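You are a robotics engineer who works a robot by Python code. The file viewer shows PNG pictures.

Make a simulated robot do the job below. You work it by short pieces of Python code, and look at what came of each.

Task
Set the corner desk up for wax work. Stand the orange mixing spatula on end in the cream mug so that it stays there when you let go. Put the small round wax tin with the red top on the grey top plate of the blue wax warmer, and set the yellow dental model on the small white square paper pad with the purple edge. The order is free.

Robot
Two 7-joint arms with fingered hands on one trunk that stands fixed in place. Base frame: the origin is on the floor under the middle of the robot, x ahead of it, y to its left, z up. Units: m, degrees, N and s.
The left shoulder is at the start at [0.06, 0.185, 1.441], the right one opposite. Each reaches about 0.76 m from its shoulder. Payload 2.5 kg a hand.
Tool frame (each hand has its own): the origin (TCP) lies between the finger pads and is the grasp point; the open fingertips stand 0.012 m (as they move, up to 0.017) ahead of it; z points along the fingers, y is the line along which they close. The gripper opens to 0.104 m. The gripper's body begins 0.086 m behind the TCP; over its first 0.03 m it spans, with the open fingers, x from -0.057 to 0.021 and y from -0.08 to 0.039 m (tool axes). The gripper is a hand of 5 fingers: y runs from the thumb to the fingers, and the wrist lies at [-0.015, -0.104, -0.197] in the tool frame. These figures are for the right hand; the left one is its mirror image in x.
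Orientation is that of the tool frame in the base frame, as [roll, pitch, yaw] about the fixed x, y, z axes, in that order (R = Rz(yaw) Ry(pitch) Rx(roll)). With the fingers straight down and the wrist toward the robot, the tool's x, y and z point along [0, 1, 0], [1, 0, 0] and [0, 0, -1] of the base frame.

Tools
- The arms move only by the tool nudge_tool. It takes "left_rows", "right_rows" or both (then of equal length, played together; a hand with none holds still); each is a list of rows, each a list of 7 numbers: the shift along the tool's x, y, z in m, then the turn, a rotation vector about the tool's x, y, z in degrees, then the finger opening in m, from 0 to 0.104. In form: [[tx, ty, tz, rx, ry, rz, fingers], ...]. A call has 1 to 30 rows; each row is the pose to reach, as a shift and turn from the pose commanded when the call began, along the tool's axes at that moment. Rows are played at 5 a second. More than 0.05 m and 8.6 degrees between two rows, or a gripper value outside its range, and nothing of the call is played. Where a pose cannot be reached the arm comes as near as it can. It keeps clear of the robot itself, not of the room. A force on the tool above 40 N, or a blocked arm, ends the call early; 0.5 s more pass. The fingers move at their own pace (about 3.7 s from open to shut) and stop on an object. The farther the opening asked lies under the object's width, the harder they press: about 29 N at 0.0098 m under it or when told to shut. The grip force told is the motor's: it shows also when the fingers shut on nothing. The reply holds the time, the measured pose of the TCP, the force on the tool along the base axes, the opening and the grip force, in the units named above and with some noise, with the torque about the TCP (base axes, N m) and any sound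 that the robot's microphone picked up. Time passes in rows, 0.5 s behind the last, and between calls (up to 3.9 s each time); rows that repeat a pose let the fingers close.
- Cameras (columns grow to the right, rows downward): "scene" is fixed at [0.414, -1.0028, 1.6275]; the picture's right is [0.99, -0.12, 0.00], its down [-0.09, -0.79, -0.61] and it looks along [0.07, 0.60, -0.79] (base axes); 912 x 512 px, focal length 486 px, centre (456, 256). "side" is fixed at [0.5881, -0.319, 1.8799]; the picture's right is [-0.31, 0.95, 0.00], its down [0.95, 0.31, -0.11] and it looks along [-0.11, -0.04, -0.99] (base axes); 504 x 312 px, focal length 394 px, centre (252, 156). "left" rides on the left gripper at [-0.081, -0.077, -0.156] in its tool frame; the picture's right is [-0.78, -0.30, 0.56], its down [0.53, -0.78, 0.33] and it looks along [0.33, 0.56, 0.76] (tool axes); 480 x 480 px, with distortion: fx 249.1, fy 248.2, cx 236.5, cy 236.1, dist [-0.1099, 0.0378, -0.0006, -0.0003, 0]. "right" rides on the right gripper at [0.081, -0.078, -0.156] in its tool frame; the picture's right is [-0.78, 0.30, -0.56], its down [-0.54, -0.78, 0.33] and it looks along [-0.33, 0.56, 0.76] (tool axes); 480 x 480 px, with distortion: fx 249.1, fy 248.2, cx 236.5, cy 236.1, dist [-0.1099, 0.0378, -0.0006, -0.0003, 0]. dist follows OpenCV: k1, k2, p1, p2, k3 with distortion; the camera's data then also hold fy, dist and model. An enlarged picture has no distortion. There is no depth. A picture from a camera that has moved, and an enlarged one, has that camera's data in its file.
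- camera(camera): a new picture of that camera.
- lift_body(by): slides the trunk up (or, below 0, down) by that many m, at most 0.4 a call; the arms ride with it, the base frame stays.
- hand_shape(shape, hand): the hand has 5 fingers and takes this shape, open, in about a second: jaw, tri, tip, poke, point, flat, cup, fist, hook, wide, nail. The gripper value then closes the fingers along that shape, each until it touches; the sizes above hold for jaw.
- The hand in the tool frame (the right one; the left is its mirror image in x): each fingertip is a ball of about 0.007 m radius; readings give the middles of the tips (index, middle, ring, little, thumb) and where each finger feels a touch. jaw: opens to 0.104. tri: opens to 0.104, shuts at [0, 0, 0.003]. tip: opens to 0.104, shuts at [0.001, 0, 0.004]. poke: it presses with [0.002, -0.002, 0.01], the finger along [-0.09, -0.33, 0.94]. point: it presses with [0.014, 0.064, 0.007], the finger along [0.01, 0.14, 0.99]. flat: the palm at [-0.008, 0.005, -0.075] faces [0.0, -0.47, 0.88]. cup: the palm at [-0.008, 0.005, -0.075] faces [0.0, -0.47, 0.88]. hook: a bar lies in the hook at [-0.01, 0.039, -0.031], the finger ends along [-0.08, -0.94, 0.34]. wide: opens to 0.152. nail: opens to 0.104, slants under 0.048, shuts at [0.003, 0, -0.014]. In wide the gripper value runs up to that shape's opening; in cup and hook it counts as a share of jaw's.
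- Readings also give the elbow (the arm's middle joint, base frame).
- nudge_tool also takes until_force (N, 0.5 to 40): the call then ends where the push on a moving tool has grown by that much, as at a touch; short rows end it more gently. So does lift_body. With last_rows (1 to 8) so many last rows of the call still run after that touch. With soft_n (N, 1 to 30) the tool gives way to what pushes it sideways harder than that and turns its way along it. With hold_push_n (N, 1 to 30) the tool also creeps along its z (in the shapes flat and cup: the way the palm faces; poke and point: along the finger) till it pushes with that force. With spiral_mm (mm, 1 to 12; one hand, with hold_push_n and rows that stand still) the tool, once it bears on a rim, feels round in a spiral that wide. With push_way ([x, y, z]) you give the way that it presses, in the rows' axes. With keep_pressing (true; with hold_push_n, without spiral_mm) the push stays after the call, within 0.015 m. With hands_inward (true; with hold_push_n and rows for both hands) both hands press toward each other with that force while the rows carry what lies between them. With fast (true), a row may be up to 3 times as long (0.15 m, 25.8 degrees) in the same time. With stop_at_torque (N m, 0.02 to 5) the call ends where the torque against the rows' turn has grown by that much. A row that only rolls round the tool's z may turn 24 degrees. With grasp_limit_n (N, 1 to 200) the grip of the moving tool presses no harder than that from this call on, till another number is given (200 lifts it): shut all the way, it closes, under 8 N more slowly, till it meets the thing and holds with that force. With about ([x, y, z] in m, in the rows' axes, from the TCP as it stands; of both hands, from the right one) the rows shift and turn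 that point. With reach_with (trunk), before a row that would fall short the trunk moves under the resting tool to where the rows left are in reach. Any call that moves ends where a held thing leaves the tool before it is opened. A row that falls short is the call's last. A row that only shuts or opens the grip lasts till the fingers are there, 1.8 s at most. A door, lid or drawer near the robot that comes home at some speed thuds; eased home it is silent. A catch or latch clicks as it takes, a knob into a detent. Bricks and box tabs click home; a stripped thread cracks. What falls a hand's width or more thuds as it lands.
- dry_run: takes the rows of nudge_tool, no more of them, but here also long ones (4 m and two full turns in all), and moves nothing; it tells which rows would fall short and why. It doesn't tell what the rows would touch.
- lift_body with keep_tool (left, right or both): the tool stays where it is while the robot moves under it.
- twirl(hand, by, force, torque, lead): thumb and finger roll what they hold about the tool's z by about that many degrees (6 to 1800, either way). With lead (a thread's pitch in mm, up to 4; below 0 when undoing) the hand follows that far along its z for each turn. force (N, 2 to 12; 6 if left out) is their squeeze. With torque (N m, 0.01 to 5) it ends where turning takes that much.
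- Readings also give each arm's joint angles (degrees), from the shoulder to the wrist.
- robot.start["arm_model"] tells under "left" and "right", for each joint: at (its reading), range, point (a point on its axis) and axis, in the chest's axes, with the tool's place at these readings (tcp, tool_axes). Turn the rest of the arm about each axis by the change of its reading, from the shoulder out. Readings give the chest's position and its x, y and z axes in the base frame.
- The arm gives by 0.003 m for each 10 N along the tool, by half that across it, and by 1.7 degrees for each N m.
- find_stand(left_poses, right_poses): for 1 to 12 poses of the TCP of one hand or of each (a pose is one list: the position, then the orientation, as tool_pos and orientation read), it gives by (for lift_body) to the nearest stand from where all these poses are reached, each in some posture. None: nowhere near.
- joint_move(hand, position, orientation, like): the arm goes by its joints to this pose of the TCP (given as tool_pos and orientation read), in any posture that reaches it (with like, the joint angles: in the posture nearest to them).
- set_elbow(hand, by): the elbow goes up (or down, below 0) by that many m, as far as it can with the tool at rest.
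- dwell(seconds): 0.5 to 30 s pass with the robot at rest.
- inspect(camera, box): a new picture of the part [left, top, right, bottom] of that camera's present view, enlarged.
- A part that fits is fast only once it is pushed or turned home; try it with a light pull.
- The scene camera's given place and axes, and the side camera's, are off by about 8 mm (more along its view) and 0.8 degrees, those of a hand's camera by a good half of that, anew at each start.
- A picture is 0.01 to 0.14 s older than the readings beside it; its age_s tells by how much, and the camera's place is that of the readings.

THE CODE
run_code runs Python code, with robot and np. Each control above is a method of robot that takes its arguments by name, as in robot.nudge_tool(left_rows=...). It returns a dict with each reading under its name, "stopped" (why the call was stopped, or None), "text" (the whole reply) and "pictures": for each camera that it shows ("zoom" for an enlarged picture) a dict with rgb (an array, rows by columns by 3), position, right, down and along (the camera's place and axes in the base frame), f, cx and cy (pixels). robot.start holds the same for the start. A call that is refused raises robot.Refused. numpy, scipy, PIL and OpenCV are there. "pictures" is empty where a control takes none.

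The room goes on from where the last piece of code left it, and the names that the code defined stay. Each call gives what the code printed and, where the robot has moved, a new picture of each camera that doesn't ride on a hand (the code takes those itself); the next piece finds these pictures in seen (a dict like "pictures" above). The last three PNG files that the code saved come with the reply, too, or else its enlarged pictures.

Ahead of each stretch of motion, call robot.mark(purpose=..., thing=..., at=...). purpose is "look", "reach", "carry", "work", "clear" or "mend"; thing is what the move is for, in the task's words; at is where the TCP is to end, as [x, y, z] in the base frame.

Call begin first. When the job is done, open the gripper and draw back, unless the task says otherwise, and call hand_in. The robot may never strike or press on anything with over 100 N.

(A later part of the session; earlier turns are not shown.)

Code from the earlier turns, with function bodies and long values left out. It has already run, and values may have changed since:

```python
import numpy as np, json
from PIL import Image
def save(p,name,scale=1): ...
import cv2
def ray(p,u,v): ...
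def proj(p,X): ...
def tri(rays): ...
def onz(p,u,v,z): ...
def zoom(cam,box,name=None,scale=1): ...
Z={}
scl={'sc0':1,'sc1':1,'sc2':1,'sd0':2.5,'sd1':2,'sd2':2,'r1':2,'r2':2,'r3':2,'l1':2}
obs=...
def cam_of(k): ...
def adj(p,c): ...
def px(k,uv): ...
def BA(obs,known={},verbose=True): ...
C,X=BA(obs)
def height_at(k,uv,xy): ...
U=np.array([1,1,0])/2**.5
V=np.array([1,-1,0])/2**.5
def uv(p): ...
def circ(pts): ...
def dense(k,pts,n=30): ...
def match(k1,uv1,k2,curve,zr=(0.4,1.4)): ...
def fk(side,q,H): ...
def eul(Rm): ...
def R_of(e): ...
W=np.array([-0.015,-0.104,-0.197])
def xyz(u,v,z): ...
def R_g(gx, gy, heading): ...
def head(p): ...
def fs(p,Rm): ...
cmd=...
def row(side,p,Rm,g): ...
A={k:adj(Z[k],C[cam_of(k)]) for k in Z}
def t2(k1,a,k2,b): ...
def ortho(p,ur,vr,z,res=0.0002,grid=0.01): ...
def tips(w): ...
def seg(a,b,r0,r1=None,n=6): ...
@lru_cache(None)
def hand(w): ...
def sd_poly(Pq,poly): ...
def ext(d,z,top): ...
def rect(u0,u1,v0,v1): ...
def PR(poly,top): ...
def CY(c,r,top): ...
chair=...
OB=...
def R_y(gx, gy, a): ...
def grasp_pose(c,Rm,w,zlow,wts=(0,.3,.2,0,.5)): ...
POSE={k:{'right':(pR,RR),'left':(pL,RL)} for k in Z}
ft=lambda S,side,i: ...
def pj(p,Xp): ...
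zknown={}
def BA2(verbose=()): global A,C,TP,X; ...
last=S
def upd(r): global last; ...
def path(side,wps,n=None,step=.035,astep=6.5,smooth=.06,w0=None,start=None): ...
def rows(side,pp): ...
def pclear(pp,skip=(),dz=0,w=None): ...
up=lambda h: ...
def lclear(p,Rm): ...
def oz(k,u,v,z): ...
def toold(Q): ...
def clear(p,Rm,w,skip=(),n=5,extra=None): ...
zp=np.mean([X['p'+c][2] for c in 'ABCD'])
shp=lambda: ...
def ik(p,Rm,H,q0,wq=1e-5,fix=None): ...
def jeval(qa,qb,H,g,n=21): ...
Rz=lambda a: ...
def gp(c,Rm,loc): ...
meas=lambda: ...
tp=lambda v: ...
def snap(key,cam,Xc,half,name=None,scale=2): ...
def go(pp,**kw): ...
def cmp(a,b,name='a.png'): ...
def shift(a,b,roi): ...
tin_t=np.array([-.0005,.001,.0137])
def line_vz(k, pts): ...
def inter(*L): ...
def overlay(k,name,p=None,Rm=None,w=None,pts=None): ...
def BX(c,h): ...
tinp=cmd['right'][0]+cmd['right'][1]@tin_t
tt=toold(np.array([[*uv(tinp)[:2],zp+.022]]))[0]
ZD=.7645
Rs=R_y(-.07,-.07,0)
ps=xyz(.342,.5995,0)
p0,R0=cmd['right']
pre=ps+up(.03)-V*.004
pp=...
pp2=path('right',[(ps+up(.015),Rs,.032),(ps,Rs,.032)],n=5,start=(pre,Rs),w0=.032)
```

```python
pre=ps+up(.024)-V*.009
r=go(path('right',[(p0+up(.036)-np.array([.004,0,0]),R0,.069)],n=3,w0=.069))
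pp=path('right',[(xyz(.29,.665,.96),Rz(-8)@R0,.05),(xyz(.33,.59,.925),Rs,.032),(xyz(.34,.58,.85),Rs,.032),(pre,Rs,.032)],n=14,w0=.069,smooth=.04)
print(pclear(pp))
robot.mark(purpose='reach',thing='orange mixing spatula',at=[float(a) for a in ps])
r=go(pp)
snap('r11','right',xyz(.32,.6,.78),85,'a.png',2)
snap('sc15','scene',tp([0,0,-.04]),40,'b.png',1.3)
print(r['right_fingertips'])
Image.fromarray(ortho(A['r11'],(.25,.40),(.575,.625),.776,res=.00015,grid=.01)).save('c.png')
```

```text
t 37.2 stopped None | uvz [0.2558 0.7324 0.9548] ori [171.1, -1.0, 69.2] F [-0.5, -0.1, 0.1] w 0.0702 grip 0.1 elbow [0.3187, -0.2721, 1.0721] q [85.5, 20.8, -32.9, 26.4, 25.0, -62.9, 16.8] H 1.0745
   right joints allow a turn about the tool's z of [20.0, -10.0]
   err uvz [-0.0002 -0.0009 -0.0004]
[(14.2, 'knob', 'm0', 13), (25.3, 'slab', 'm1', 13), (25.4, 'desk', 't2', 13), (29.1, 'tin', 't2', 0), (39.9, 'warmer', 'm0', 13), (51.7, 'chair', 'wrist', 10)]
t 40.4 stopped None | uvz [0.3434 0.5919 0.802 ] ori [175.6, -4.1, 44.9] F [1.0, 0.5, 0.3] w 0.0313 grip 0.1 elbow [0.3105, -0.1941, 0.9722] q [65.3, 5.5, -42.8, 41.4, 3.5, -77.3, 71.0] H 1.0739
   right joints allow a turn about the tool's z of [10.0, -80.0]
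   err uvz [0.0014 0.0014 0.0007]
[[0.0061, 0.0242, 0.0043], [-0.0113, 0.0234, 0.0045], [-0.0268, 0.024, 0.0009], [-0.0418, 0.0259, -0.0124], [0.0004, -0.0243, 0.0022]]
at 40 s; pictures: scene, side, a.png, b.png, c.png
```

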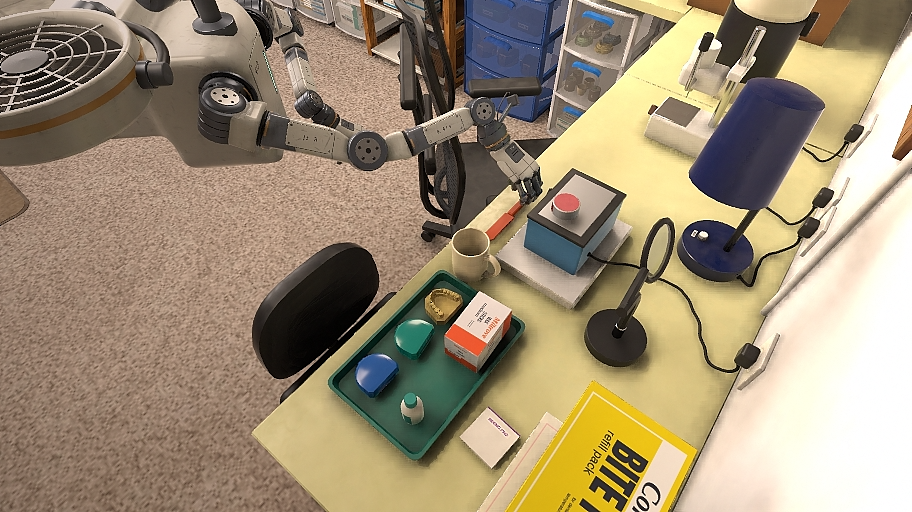

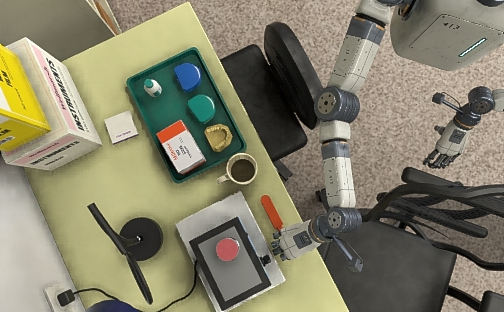

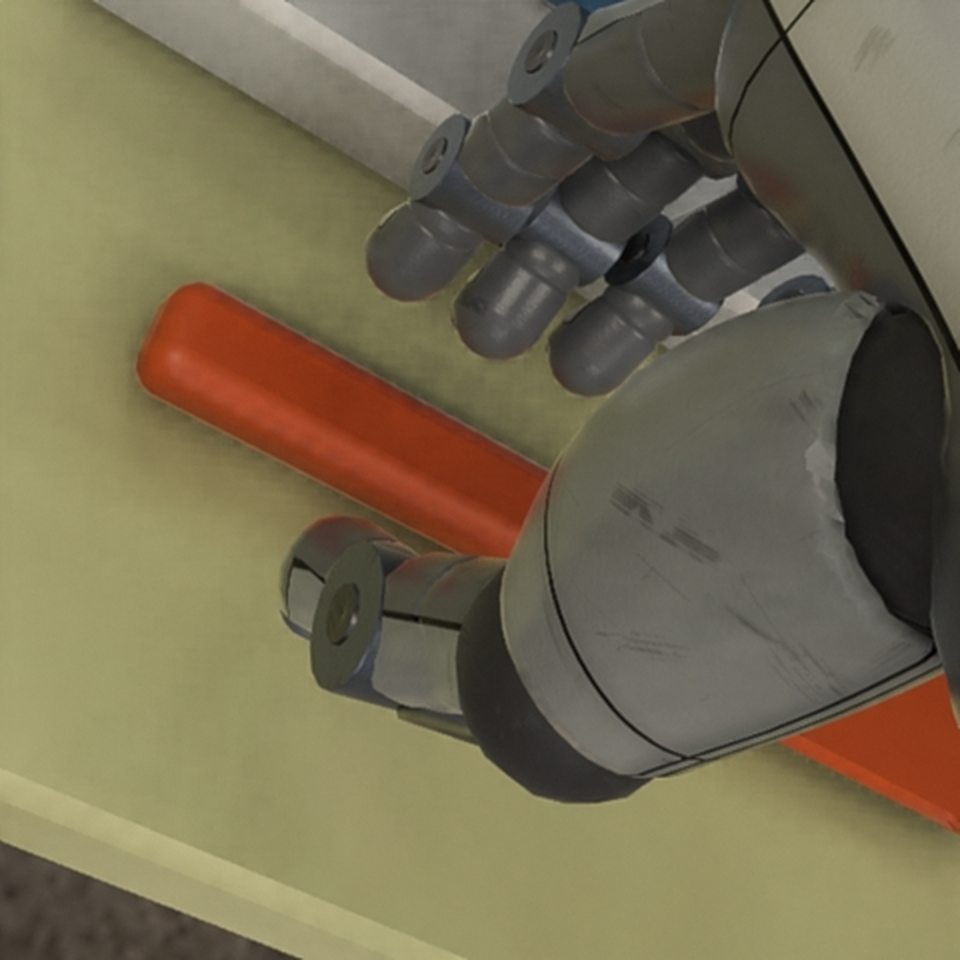

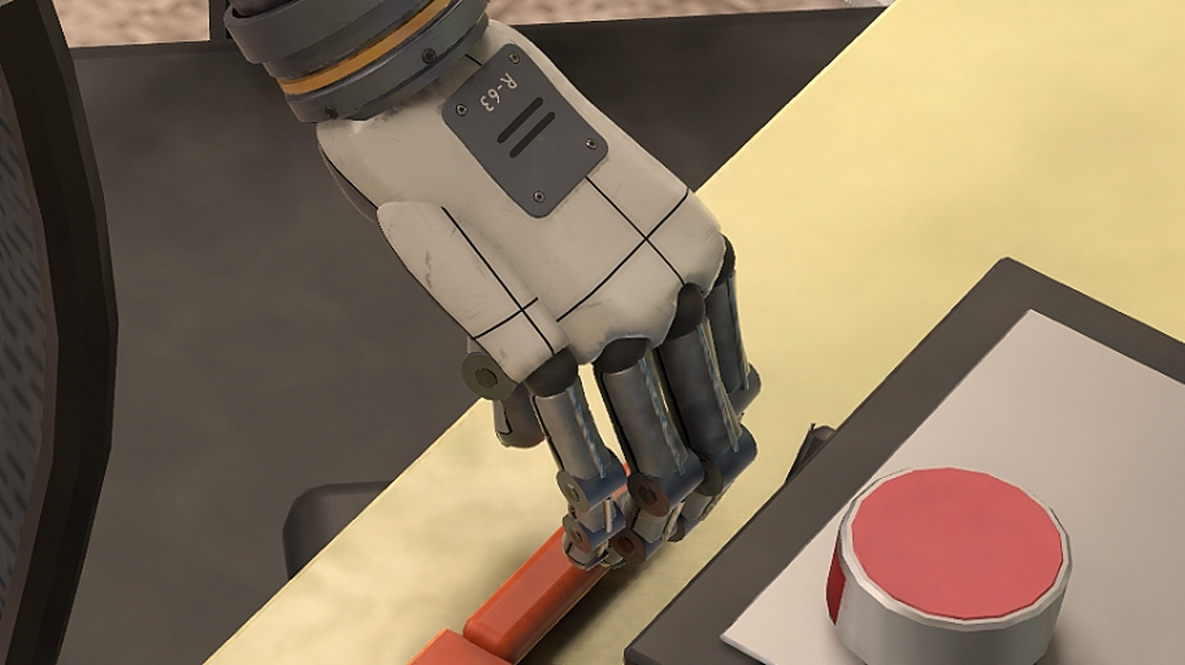

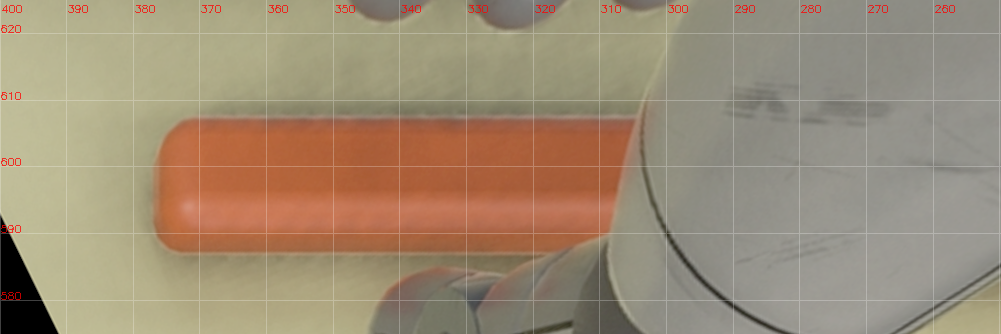

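```python
pc=ps-V*.001-U*.0005
r=go([(pc+up(.02)-V*.003,Rs,.032),(pc+up(.013),Rs,.032),(pc+up(.006),Rs,.032),(pc+up(.002),Rs,.032),(pc,Rs,.032),(pc-up(.0015),Rs,.032),(pc-up(.003),Rs,.032)],until_force=3)
print([None if t is None else uv(tp(t)) for t in r.get('right_touch',[])],r['right_fingertips'])
snap('r11','right',xyz(.32,.6,.78),85,'a.png',1.6);
```

```text
t 42.2 stopped stopped in row 6 (right hand): the force on the tool changed by as much as was asked; the commanded pose now lies on the row's line, as far along as the tool got | uvz [0.3428 0.5996 0.779 ] ori [175.7, -4.1, 44.9] F [0.0, 0.0, 0.9] w 0.0312 grip 0.1 elbow [0.3127, -0.1901, 0.9747] q [65.4, 4.1, -42.8, 34.6, 2.8, -71.6, 71.4] H 1.0739
   right_touch [None, None, None, None, [0.0039, -0.0265, 0.0123]]
   right joints allow a turn about the tool's z of [10.0, -80.0]
   stopped in row 6 (right hand) the force on the tool changed by as much as was asked; the commanded pose now lies on the row's line, as far along as the tool got
[None, None, None, None, array([0.3478, 0.5741, 0.7651])] [[0.0061, 0.0242, 0.0043], [-0.0113, 0.0234, 0.0045], [-0.0268, 0.024, 0.0009], [-0.0418, 0.0259, -0.0124], [0.0004, -0.0243, 0.0022]]
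at 42 s; pictures: scene, side, a.png
```

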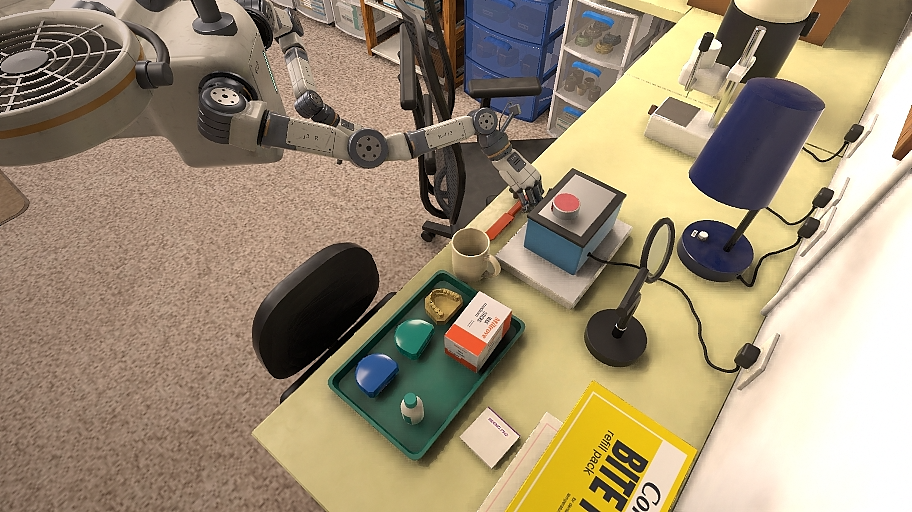

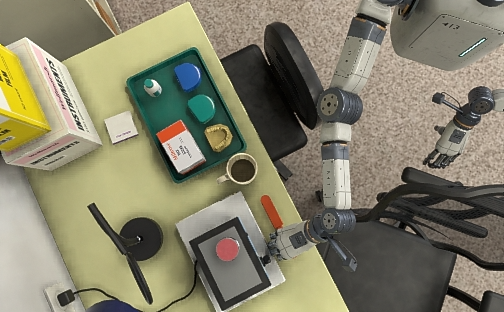

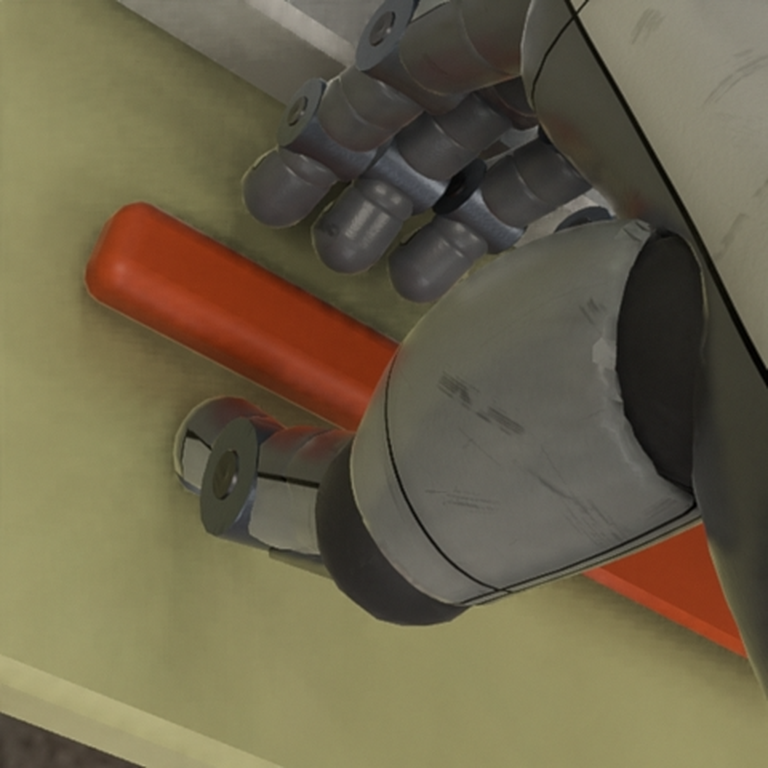

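```python
p0,R0=cmd['right'];p1=p0-up(.0010)
r=go([(p1,R0,.0),(p1,R0,.0)],grasp_limit_n=6)
print([None if t is None else uv(tp(t)) for t in r.get('right_touch',[])],r['right_fingertips'])
BOX2=[160,200,320,360]
h1=zoom('right',BOX2,'a.png',1.8)
snap('sc15','scene',tp([-.03,0,0]),32,'b.png',1.3);
```

```text
t 43.1 stopped None | uvz [0.342  0.5989 0.7782] ori [175.7, -4.2, 44.9] F [0.8, -0.5, 1.2] w 0.0128 grip 0.0 elbow [0.3105, -0.19, 0.9739] q [65.3, 4.1, -42.8, 34.9, 2.8, -71.7, 71.5] H 1.0739
   right_touch [[0.0064, 0.0056, 0.0039], None, [-0.0276, 0.0059, 0.0005], None, [0.0007, -0.0162, 0.006]]
   right joints allow a turn about the tool's z of [10.0, -80.0]
   err uvz [-0.0008 -0.0007  0.0002]
[array([0.3486, 0.6048, 0.7752]), None, array([0.3144, 0.6048, 0.7761]), None, array([0.3432, 0.5832, 0.7711])] [[0.006, 0.0106, 0.0046], [-0.0108, 0.013, 0.0039], [-0.0273, 0.0112, 0.001], [-0.0438, 0.014, -0.0127], [0.0, -0.0193, 0.003]]
at 43 s; pictures: scene, side, a.png, b.png
```

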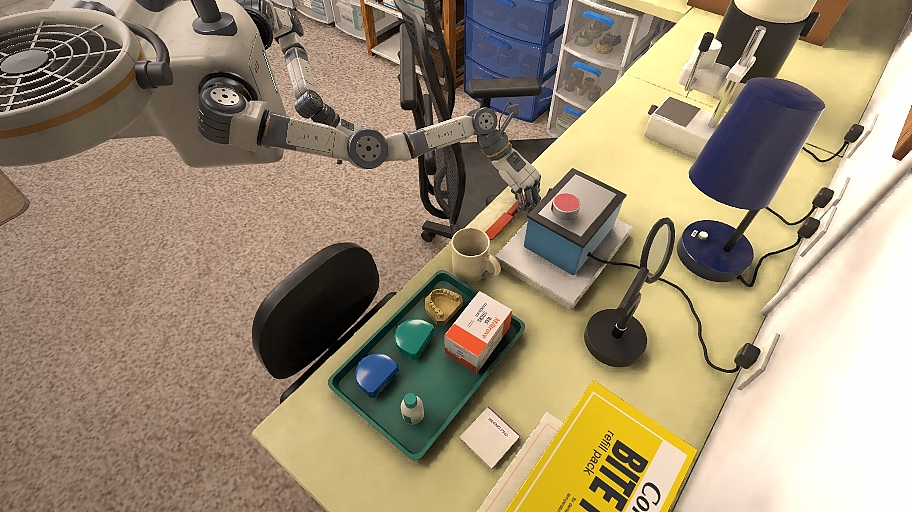

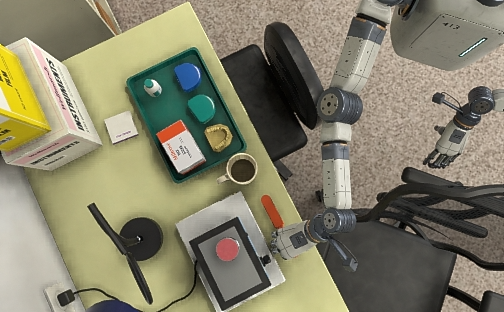

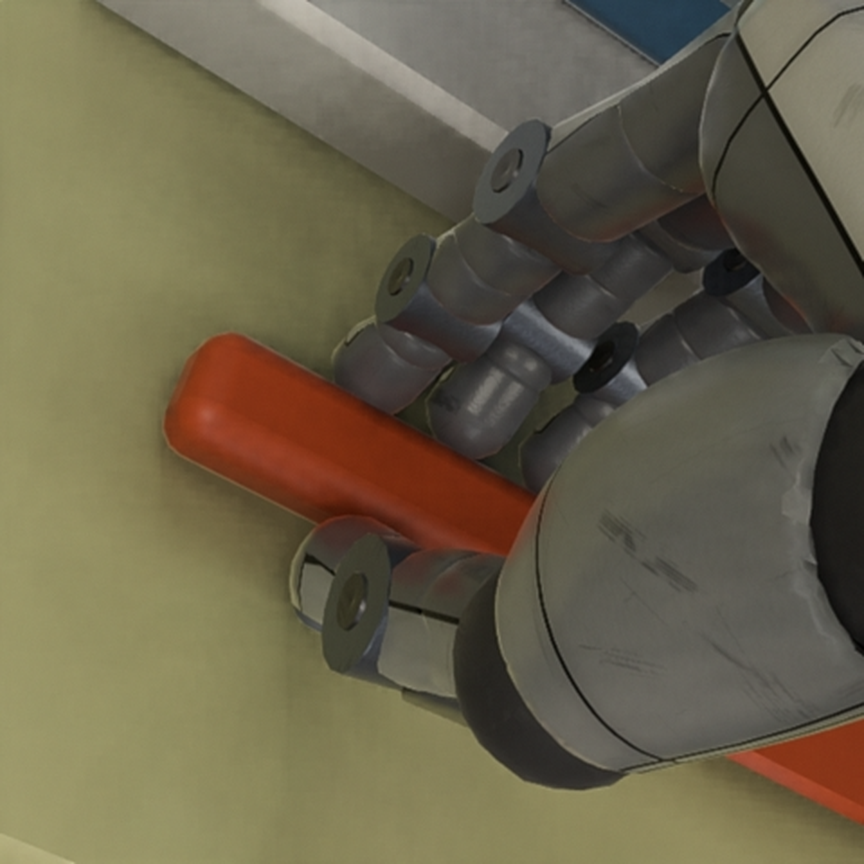

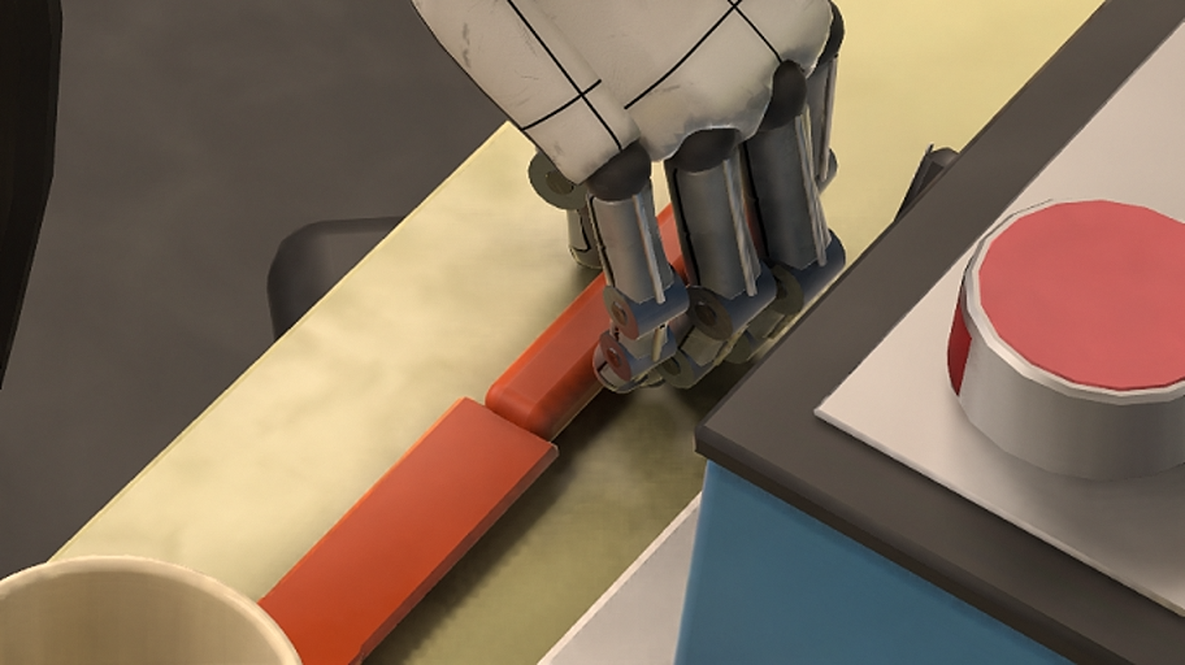

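```python
def wait(s):
    keep=list(cmd['right']);r=upd(robot.dwell(seconds=s));cmd['right']=keep;return r
r=wait(.5);print(r['right_fingertips'])
h1=zoom('right',BOX2)
if r['right_gripper_force']>4:
    r=go([(p1+up(.003)-V*.0005,R0,0.),(p1+up(.008)-V*.002,R0,0.),(p1+up(.013)-V*.004,R0,0.)]);print(r['right_fingertips'])
h2=zoom('right',BOX2);cmp(h1,h2)
snap('sc15','scene',tp([-.05,0,0]),36,'b.png',1.3);
```

```text
t 43.7 stopped None | uvz [0.342  0.5986 0.7777] ori [175.8, -4.0, 44.9] F [-0.7, 0.7, 1.5] w 0.0132 grip 6.0 elbow [0.3105, -0.19, 0.9739] q [65.3, 4.1, -42.8, 34.9, 2.8, -71.7, 71.5] H 1.0739
   left_mean force [-0.07, 0.0, -0.08]
   right_mean force [0.04, -0.26, 1.37]
   right_touch [[0.0062, 0.0053, 0.0038], [-0.0114, 0.007, 0.0029], None, None, [0.0004, -0.0149, 0.0056]]
[[0.0068, 0.0097, 0.0042], [-0.0107, 0.012, 0.0025], [-0.0272, 0.0134, 0.0001], [-0.0432, 0.0072, -0.0121], [0.0, -0.0193, 0.003]]
t 44.7 stopped None | uvz [0.3411 0.5943 0.7911] ori [175.6, -4.0, 44.9] F [0.1, 0.3, 0.0] w 0.0129 grip 5.8 elbow [0.3103, -0.196, 0.9687] q [64.6, 5.5, -42.5, 40.5, 2.9, -75.8, 71.2] H 1.0739
   right_touch [[0.006, 0.0055, 0.0038], [-0.0116, 0.0063, 0.003], None, None, [0.0001, -0.0134, 0.0027]]
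   right joints allow a turn about the tool's z of [10.0, -80.0]
   err uvz [-0.0017 -0.0014  0.0001]
[[0.006, 0.0101, 0.0037], [-0.0107, 0.012, 0.0025], [-0.0272, 0.0134, 0.0001], [-0.0432, 0.0072, -0.0121], [-0.0002, -0.0176, 0.0027]]
at 45 s; pictures: scene, side, a.png, b.png
```

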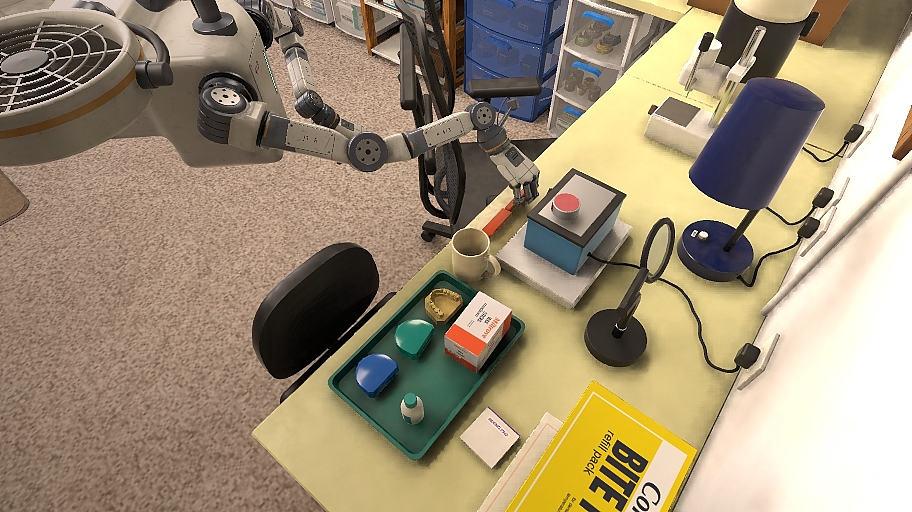

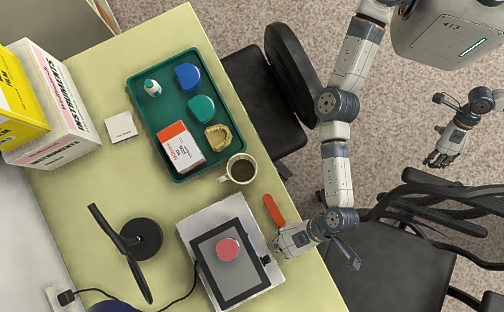

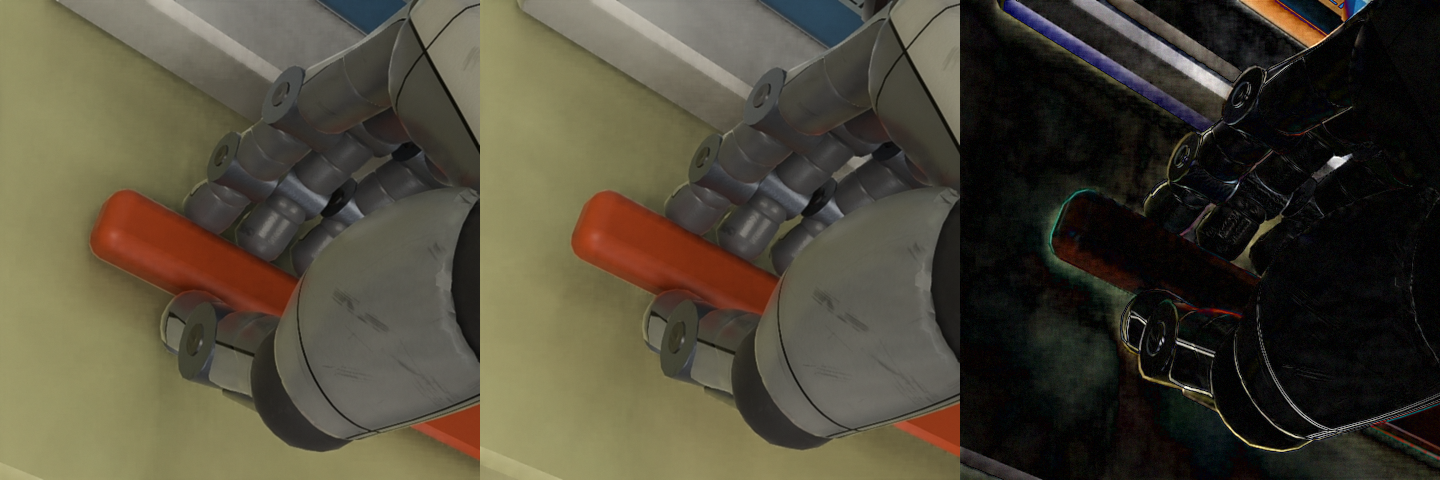

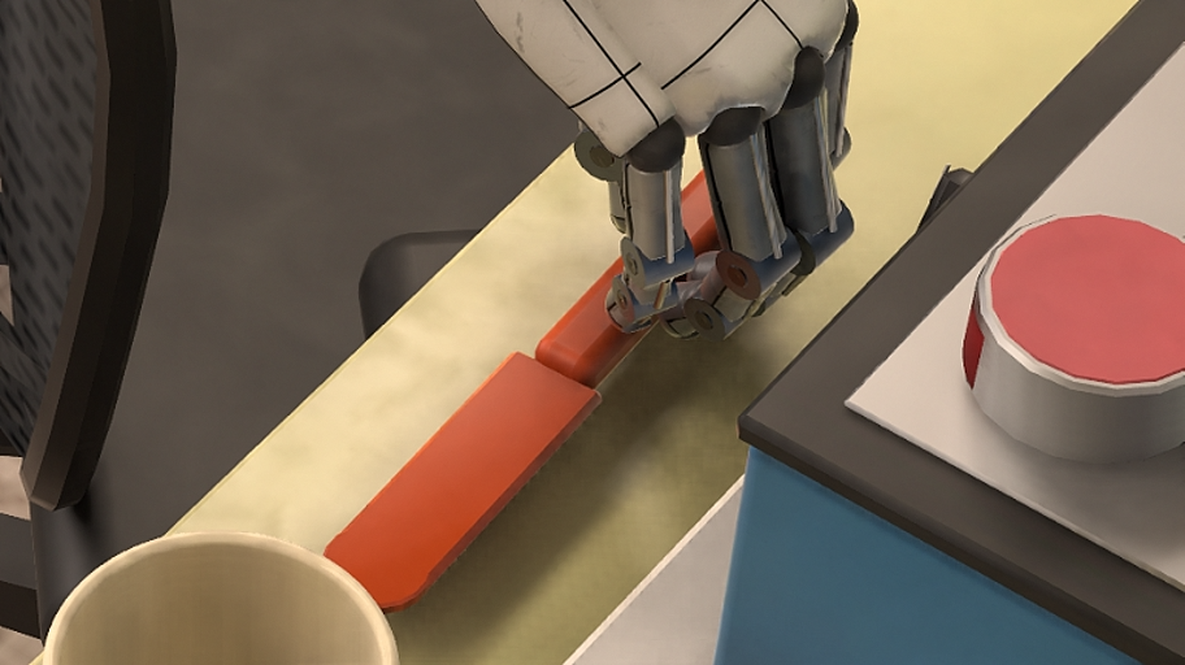

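```python
snap('sd15','side',tp([-.07,0,0]),42,'a.png',2.5)
snap('sd16','side',xyz(.1,.62,.85),26,'b.png',2.5)
print(uv(X['mug']))
```

```text
[0.1001 0.6197 0.8577]
at 45 s; pictures: a.png, b.png
```

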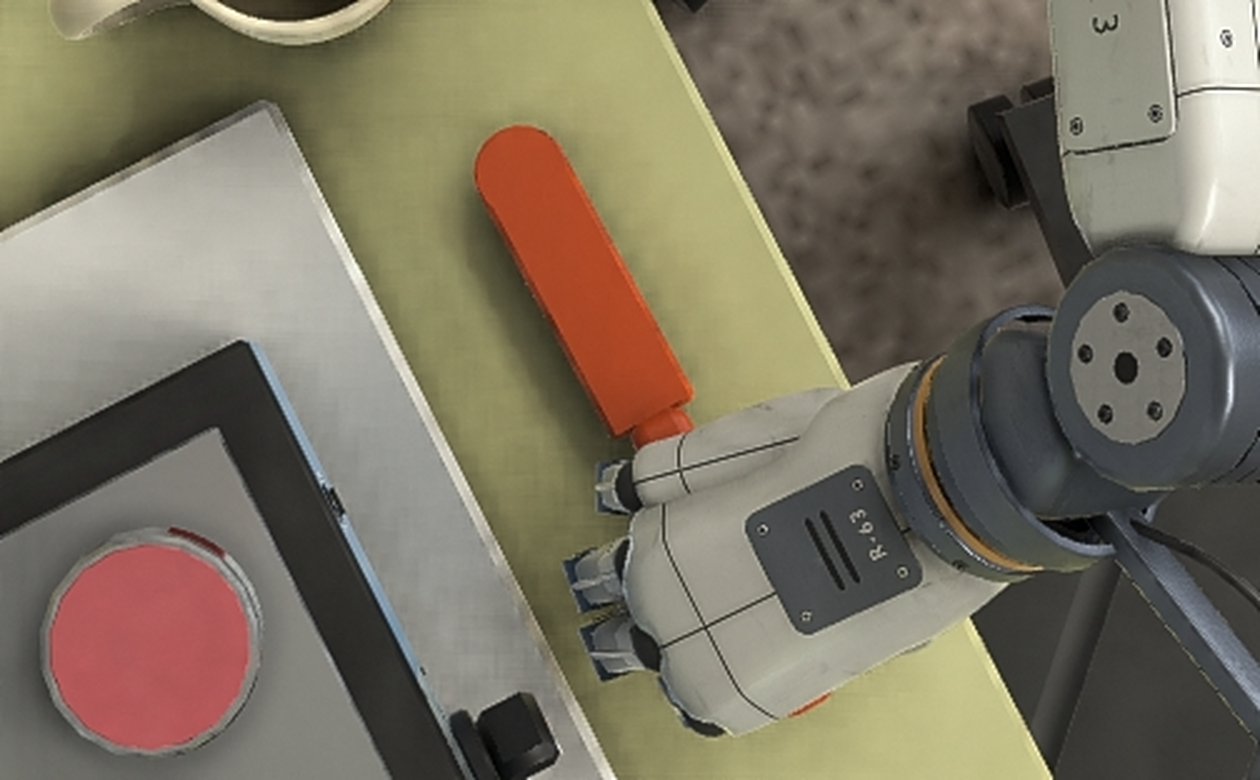

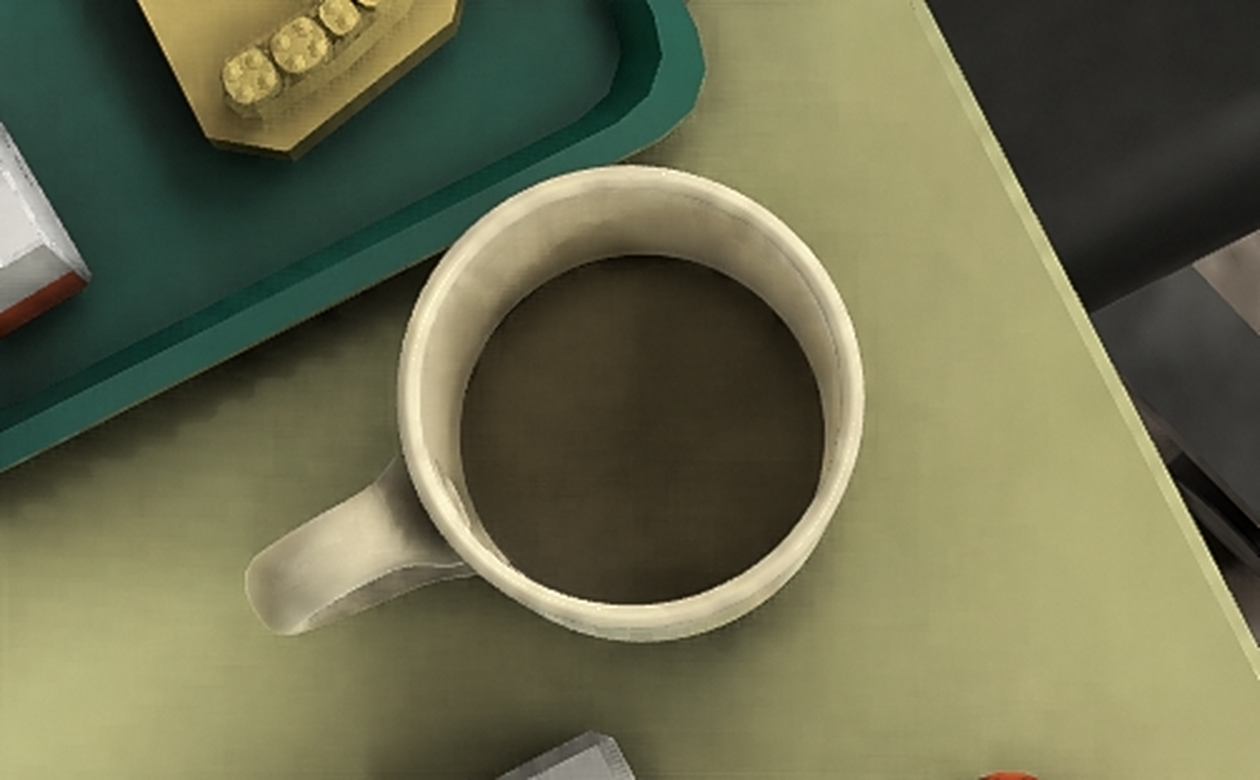

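```python
mc=circ([uv(oz('sd16',*q,.8577)) for q in [(398,395),(863,397),(632,164),(630,628)]]);print(mc[:2])
mug=xyz(*mc[0],.8585);print('floor',uv(height_at('sd16',(642,437),mug)))
b1,e=t2('sc15',(602,401),'sd15',(615,436));b2,e2_=t2('sc15',(513,353),'sd15',(693,396));print(uv(b1),uv(b2),e,e2_)
t1,e=t2('sc15',(429,578),'sd15',(482,200));t2_,e2_=t2('sc15',(343,530),'sd15',(565,157));print(uv(t1),uv(t2_),e,e2_)
pm,Rm_=meas();tipw=oz('sd15',502,130,.7845);neck=(b1+b2)/2
tip_t=Rm_.T@(tipw-pm);ax_t=Rm_.T@(np.r_[(neck-tipw)[:2],0]);ax_t/=np.linalg.norm(ax_t);print(uv(tipw),tip_t,ax_t,tip_t+ax_t*.157)
```

```text
(array([0.0993, 0.6202]), np.float64(0.03994799952286624))
floor [0.0993 0.6204 0.77  ]
[0.2789 0.6056 0.7828] [0.2784 0.5792 0.7833] [0.0003399677256718877, 0.0003399677256720231] [0.0006130830001353703, 0.0006130830001354346]
[0.1999 0.6088 0.7881] [0.2001 0.5817 0.7865] [0.00010853935868604622, 0.00010853935868619212] [0.0003977897685947526, 0.0003977897685949124]
[0.1844 0.5942 0.7845] [-0.1568  0.0005 -0.0043] [ 0.9974 -0.0258  0.068 ] [-0.0002 -0.0035  0.0063]
at 45 s; pictures: none, as the robot has not moved
```

```python
yy=np.array([0,1.,0]);yy=yy-ax_t*(yy@ax_t);yy/=np.linalg.norm(yy);Ft=np.stack([ax_t,yy,np.cross(ax_t,yy)],1)
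def sp(u,v,z,th,w=0.):
    a=np.radians(th);ax=U*np.sin(a)+up(np.cos(a));Rm=np.stack([ax,V,np.cross(ax,V)],1)@Ft.T
    return (xyz(u,v,z)-Rm@tip_t,Rm,w)
sload=np.vstack([seg(tip_t+ax_t*.013+yy*s*.011,tip_t+ax_t*.095+yy*s*.011,.002,n=20) for s in (-1,1)]+[seg(tip_t+ax_t*.002,tip_t+ax_t*.02,.002),seg(tip_t+ax_t*.103,tip_t+ax_t*.182,.008,n=10)])
mu,mv=mc[0]
pp=path('right',[sp(.185,.590,.83,82),sp(.17,.598,.875,52),sp(.13,.616,.888,22),sp(mu+.004,mv,.868,8)],n=22,w0=0.,smooth=.06)
pp2=path('right',[sp(mu+.007,mv,.80,9),sp(mu+.0115,mv,.771,12)],n=7,w0=0.,start=pp[-1][:2])
print(pclear(pp+pp2,w=.014))
print(sorted(clear(p,Rm,.014,('desk',),1,sload)[0]+(i,) for i,(p,Rm,_) in enumerate(pp))[:14])
print(robot.dry_run(right_rows=rows('right',pp+pp2))['text'])
q=np.array(last['right_joint angles'])
for i,(p,Rm,_) in enumerate(pp+pp2):
    q,e=ik(p,Rm,1.074,q)
    if i%4==0: print(i,q.round(),round(e,4),fk('right',q,1.074)[2][[3,5]].round(3).tolist())
```

```text
[(15.7, 'knob', 'm0', 2), (18.8, 'mug', 'l0', 28), (19.0, 'desk', 'm2', 0), (24.0, 'slab', 'm1', 0), (28.0, 'mughandle', 'l0', 28), (40.7, 'warmer', 'm0', 4)]
[(9.4, 'mug', 'load', 21), (10.0, 'mug', 'load', 20), (11.6, 'mug', 'load', 19), (14.4, 'mug', 'load', 18), (15.7, 'knob', 'm0', 2), (15.8, 'knob', 'm0', 1), (15.9, 'knob', 'm0', 0), (18.3, 'mug', 'load', 17), (20.3, 'mug', 'load', 13), (20.5, 'knob', 'm1', 3), (21.9, 'mug', 'load', 14), (22.1, 'mug', 'load', 12), (22.4, 'mug', 'load', 16), (23.9, 'mug', 'load', 15)]
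every row is in reach
right fingertips at the last pose, as now bent (base frame): [[0.548, -0.349, 0.931], [0.547, -0.352, 0.914], [0.544, -0.356, 0.899], [0.529, -0.361, 0.885], [0.527, -0.33, 0.926]]
0 [ 65.   5. -42.  40.   3. -76.  71.] 0.0 [[0.311, -0.197, 0.973], [0.559, -0.116, 0.982]]
4 [ 64.  12. -36.  57.   9. -84.  70.] 0.0 [[0.307, -0.231, 0.972], [0.543, -0.146, 1.044]]
8 [ 56.  24. -23.  83.  18. -86.  73.] 0.0 [[0.279, -0.286, 0.951], [0.482, -0.217, 1.099]]
12 [ 44.  31.  -4.  99.  30. -79.  74.] 0.0 [[0.234, -0.325, 0.92], [0.414, -0.297, 1.107]]
16 [ 27.  32.  20. 107.  47. -67.  69.] 0.0 [[0.177, -0.334, 0.881], [0.349, -0.379, 1.072]]
20 [ 17.  28.  34. 107.  61. -60.  59.] 0.0 [[0.144, -0.321, 0.855], [0.313, -0.421, 1.028]]
24 [ 13.  24.  35. 104.  63. -55.  52.] 0.0 [[0.129, -0.304, 0.841], [0.314, -0.42, 0.985]]
28 [ 10.  20.  32. 100.  63. -51.  44.] 0.0 [[0.121, -0.289, 0.831], [0.325, -0.409, 0.941]]
at 45 s; pictures: scene, side
```

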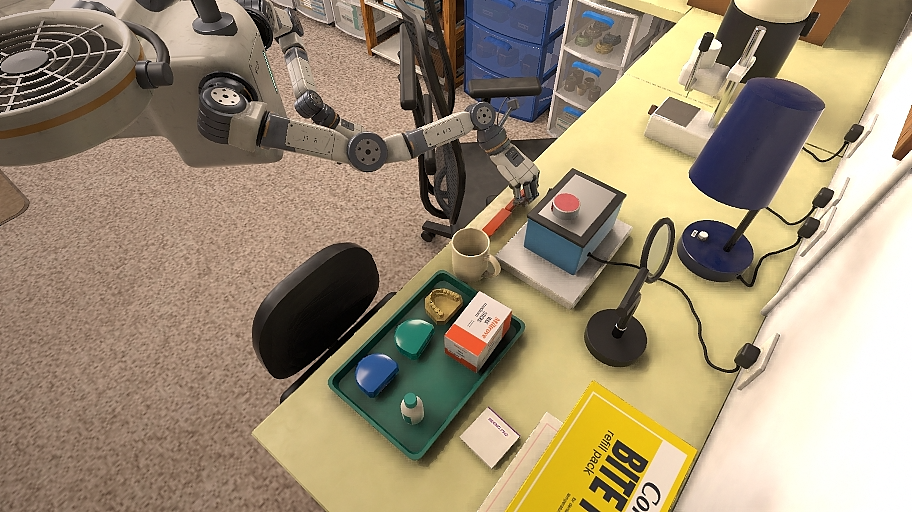

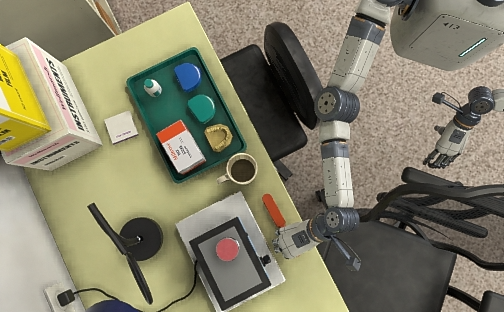

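```python
snap('sc17','scene',np.array([.14,-.33,.7]),80,'a.png',1.3)
snap('sd17','side',np.array([.14,-.33,.7]),60,'b.png',2)
for k,n in (('sc17','a.png'),('sd17','b.png')):
    im=cv2.resize((255*(Z[k]['rgb']/255.)**.55).astype(np.uint8),None,fx=scl[k],fy=scl[k],interpolation=cv2.INTER_CUBIC);Image.fromarray(im).save(n)
```

```text
at 45 s; pictures: a.png, b.png
```

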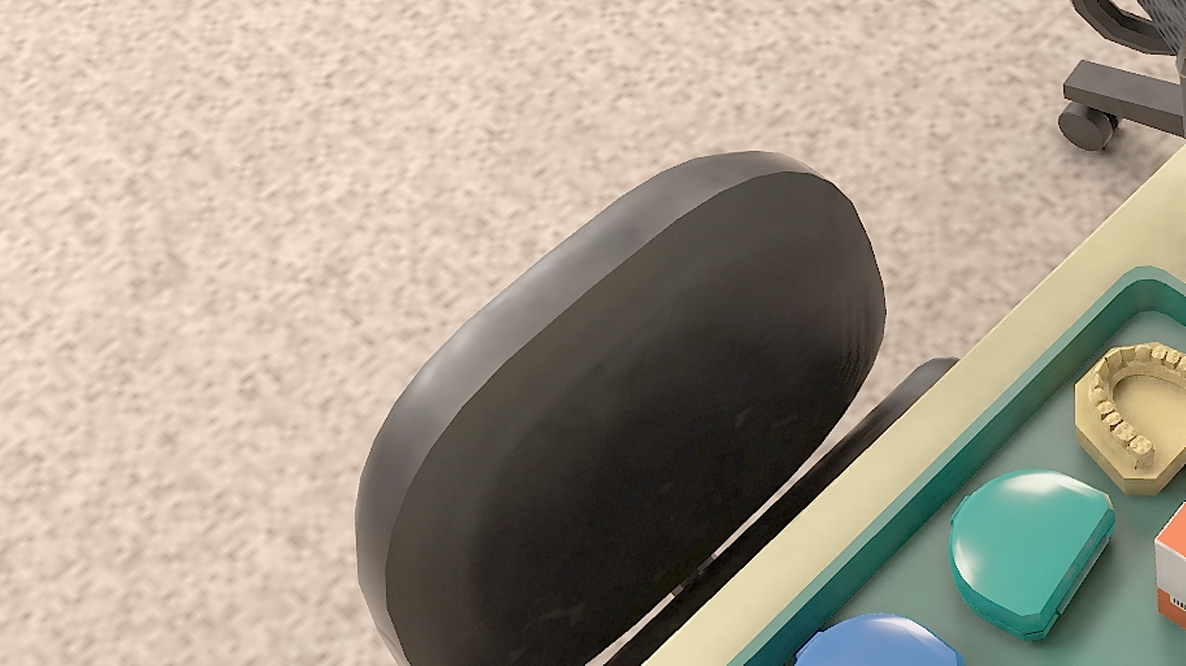

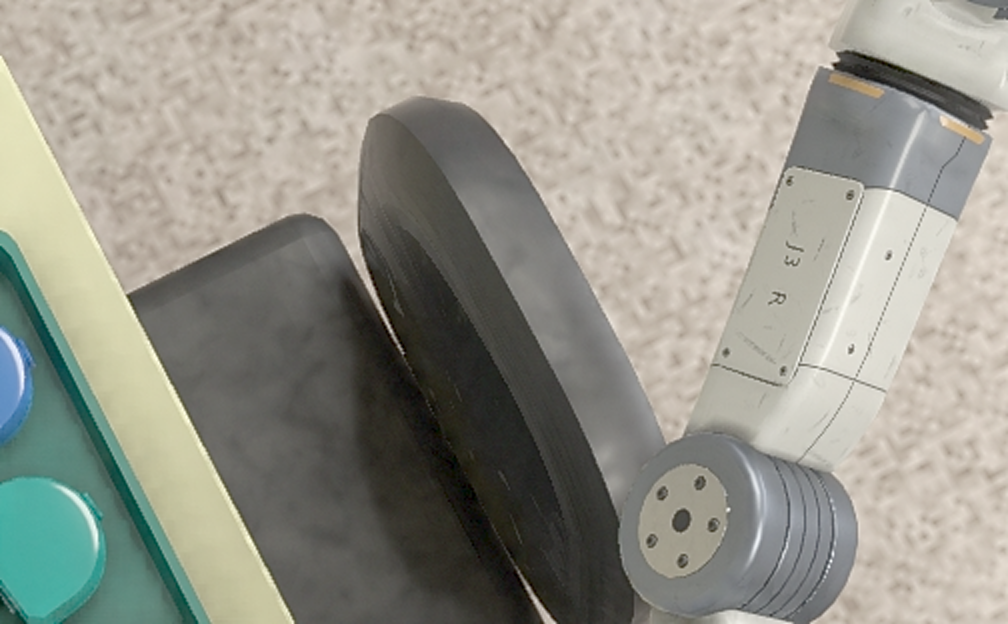

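```python
cf=dense('sc17',[(386,590),(392,540),(415,475),(460,408),(510,357),(580,298),(660,233),(720,194),(770,174),(805,172)])
cb=dense('sc17',[(356,520),(372,440),(410,380),(465,322),(540,261),(620,198),(690,160),(750,150)])
for q in [(430,160),(470,228),(515,310),(560,400),(600,490)]: m=match('sd17',q,'sc17',cf,(.5,1.));print('front',uv(m[0]),round(m[1],1))
for q in [(510,147),(550,212),(595,295),(640,385)]: m=match('sd17',q,'sc17',cb,(.5,1.));print('back',uv(m[0]),round(m[1],1))
```

```text
front [-0.2272  0.3384  0.7325] 0.2
front [-0.1762  0.3399  0.7445] 0.6
front [-0.1215  0.3395  0.7445] 0.4
front [-0.0636  0.3409  0.7425] 0.5
front [-0.0103  0.3405  0.7244] 0.2
back [-0.2185  0.2888  0.7174] 0.5
back [-0.1699  0.2889  0.7255] 0.5
back [-0.1132  0.2896  0.7275] 0.7
back [-0.0553  0.2899  0.7214] 0.6
at 45 s; pictures: none, as the robot has not moved
```

```python
robot.mark(purpose='carry',thing='orange mixing spatula',at=[float(a) for a in pp2[-1][0]])
r=go(pp);print(r['right_fingertips'])
h3=zoom('right',BOX2);cmp(h2,h3)
pts=[tp(tip_t+ax_t*s) for s in np.arange(0,.191,.019)]
snap('sc18','scene',xyz(mu,mv,.92),50,'b.png',1.3);overlay('sc18','b.png',pts=pts)
snap('sd18','side',xyz(mu,mv,.9),35,'c.png',2);overlay('sd18','c.png',pts=pts)
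```

```text
t 49.4 stopped None | uvz [0.1179 0.6237 1.0245] ori [-157.8, -85.8, 22.6] F [-0.1, 0.3, 0.2] w 0.0129 grip 6.1 elbow [0.1398, -0.3251, 0.8564] q [15.6, 29.1, 33.9, 106.7, 62.3, -58.4, 60.2] H 1.0729
   right_touch [[0.0056, 0.0046, 0.0041], [-0.0119, 0.006, 0.0031], None, None, [0.0, -0.0127, 0.0026]]
   right joints allow a turn about the tool's z of [140.0, -120.0]
   err uvz [-0.0009 -0.0001  0.0005]
[[0.006, 0.0101, 0.0037], [-0.0107, 0.012, 0.0025], [-0.0272, 0.0134, 0.0001], [-0.0432, 0.0072, -0.0121], [-0.0002, -0.0176, 0.0027]]
at 49 s; pictures: scene, side, a.png, b.png, c.png
```

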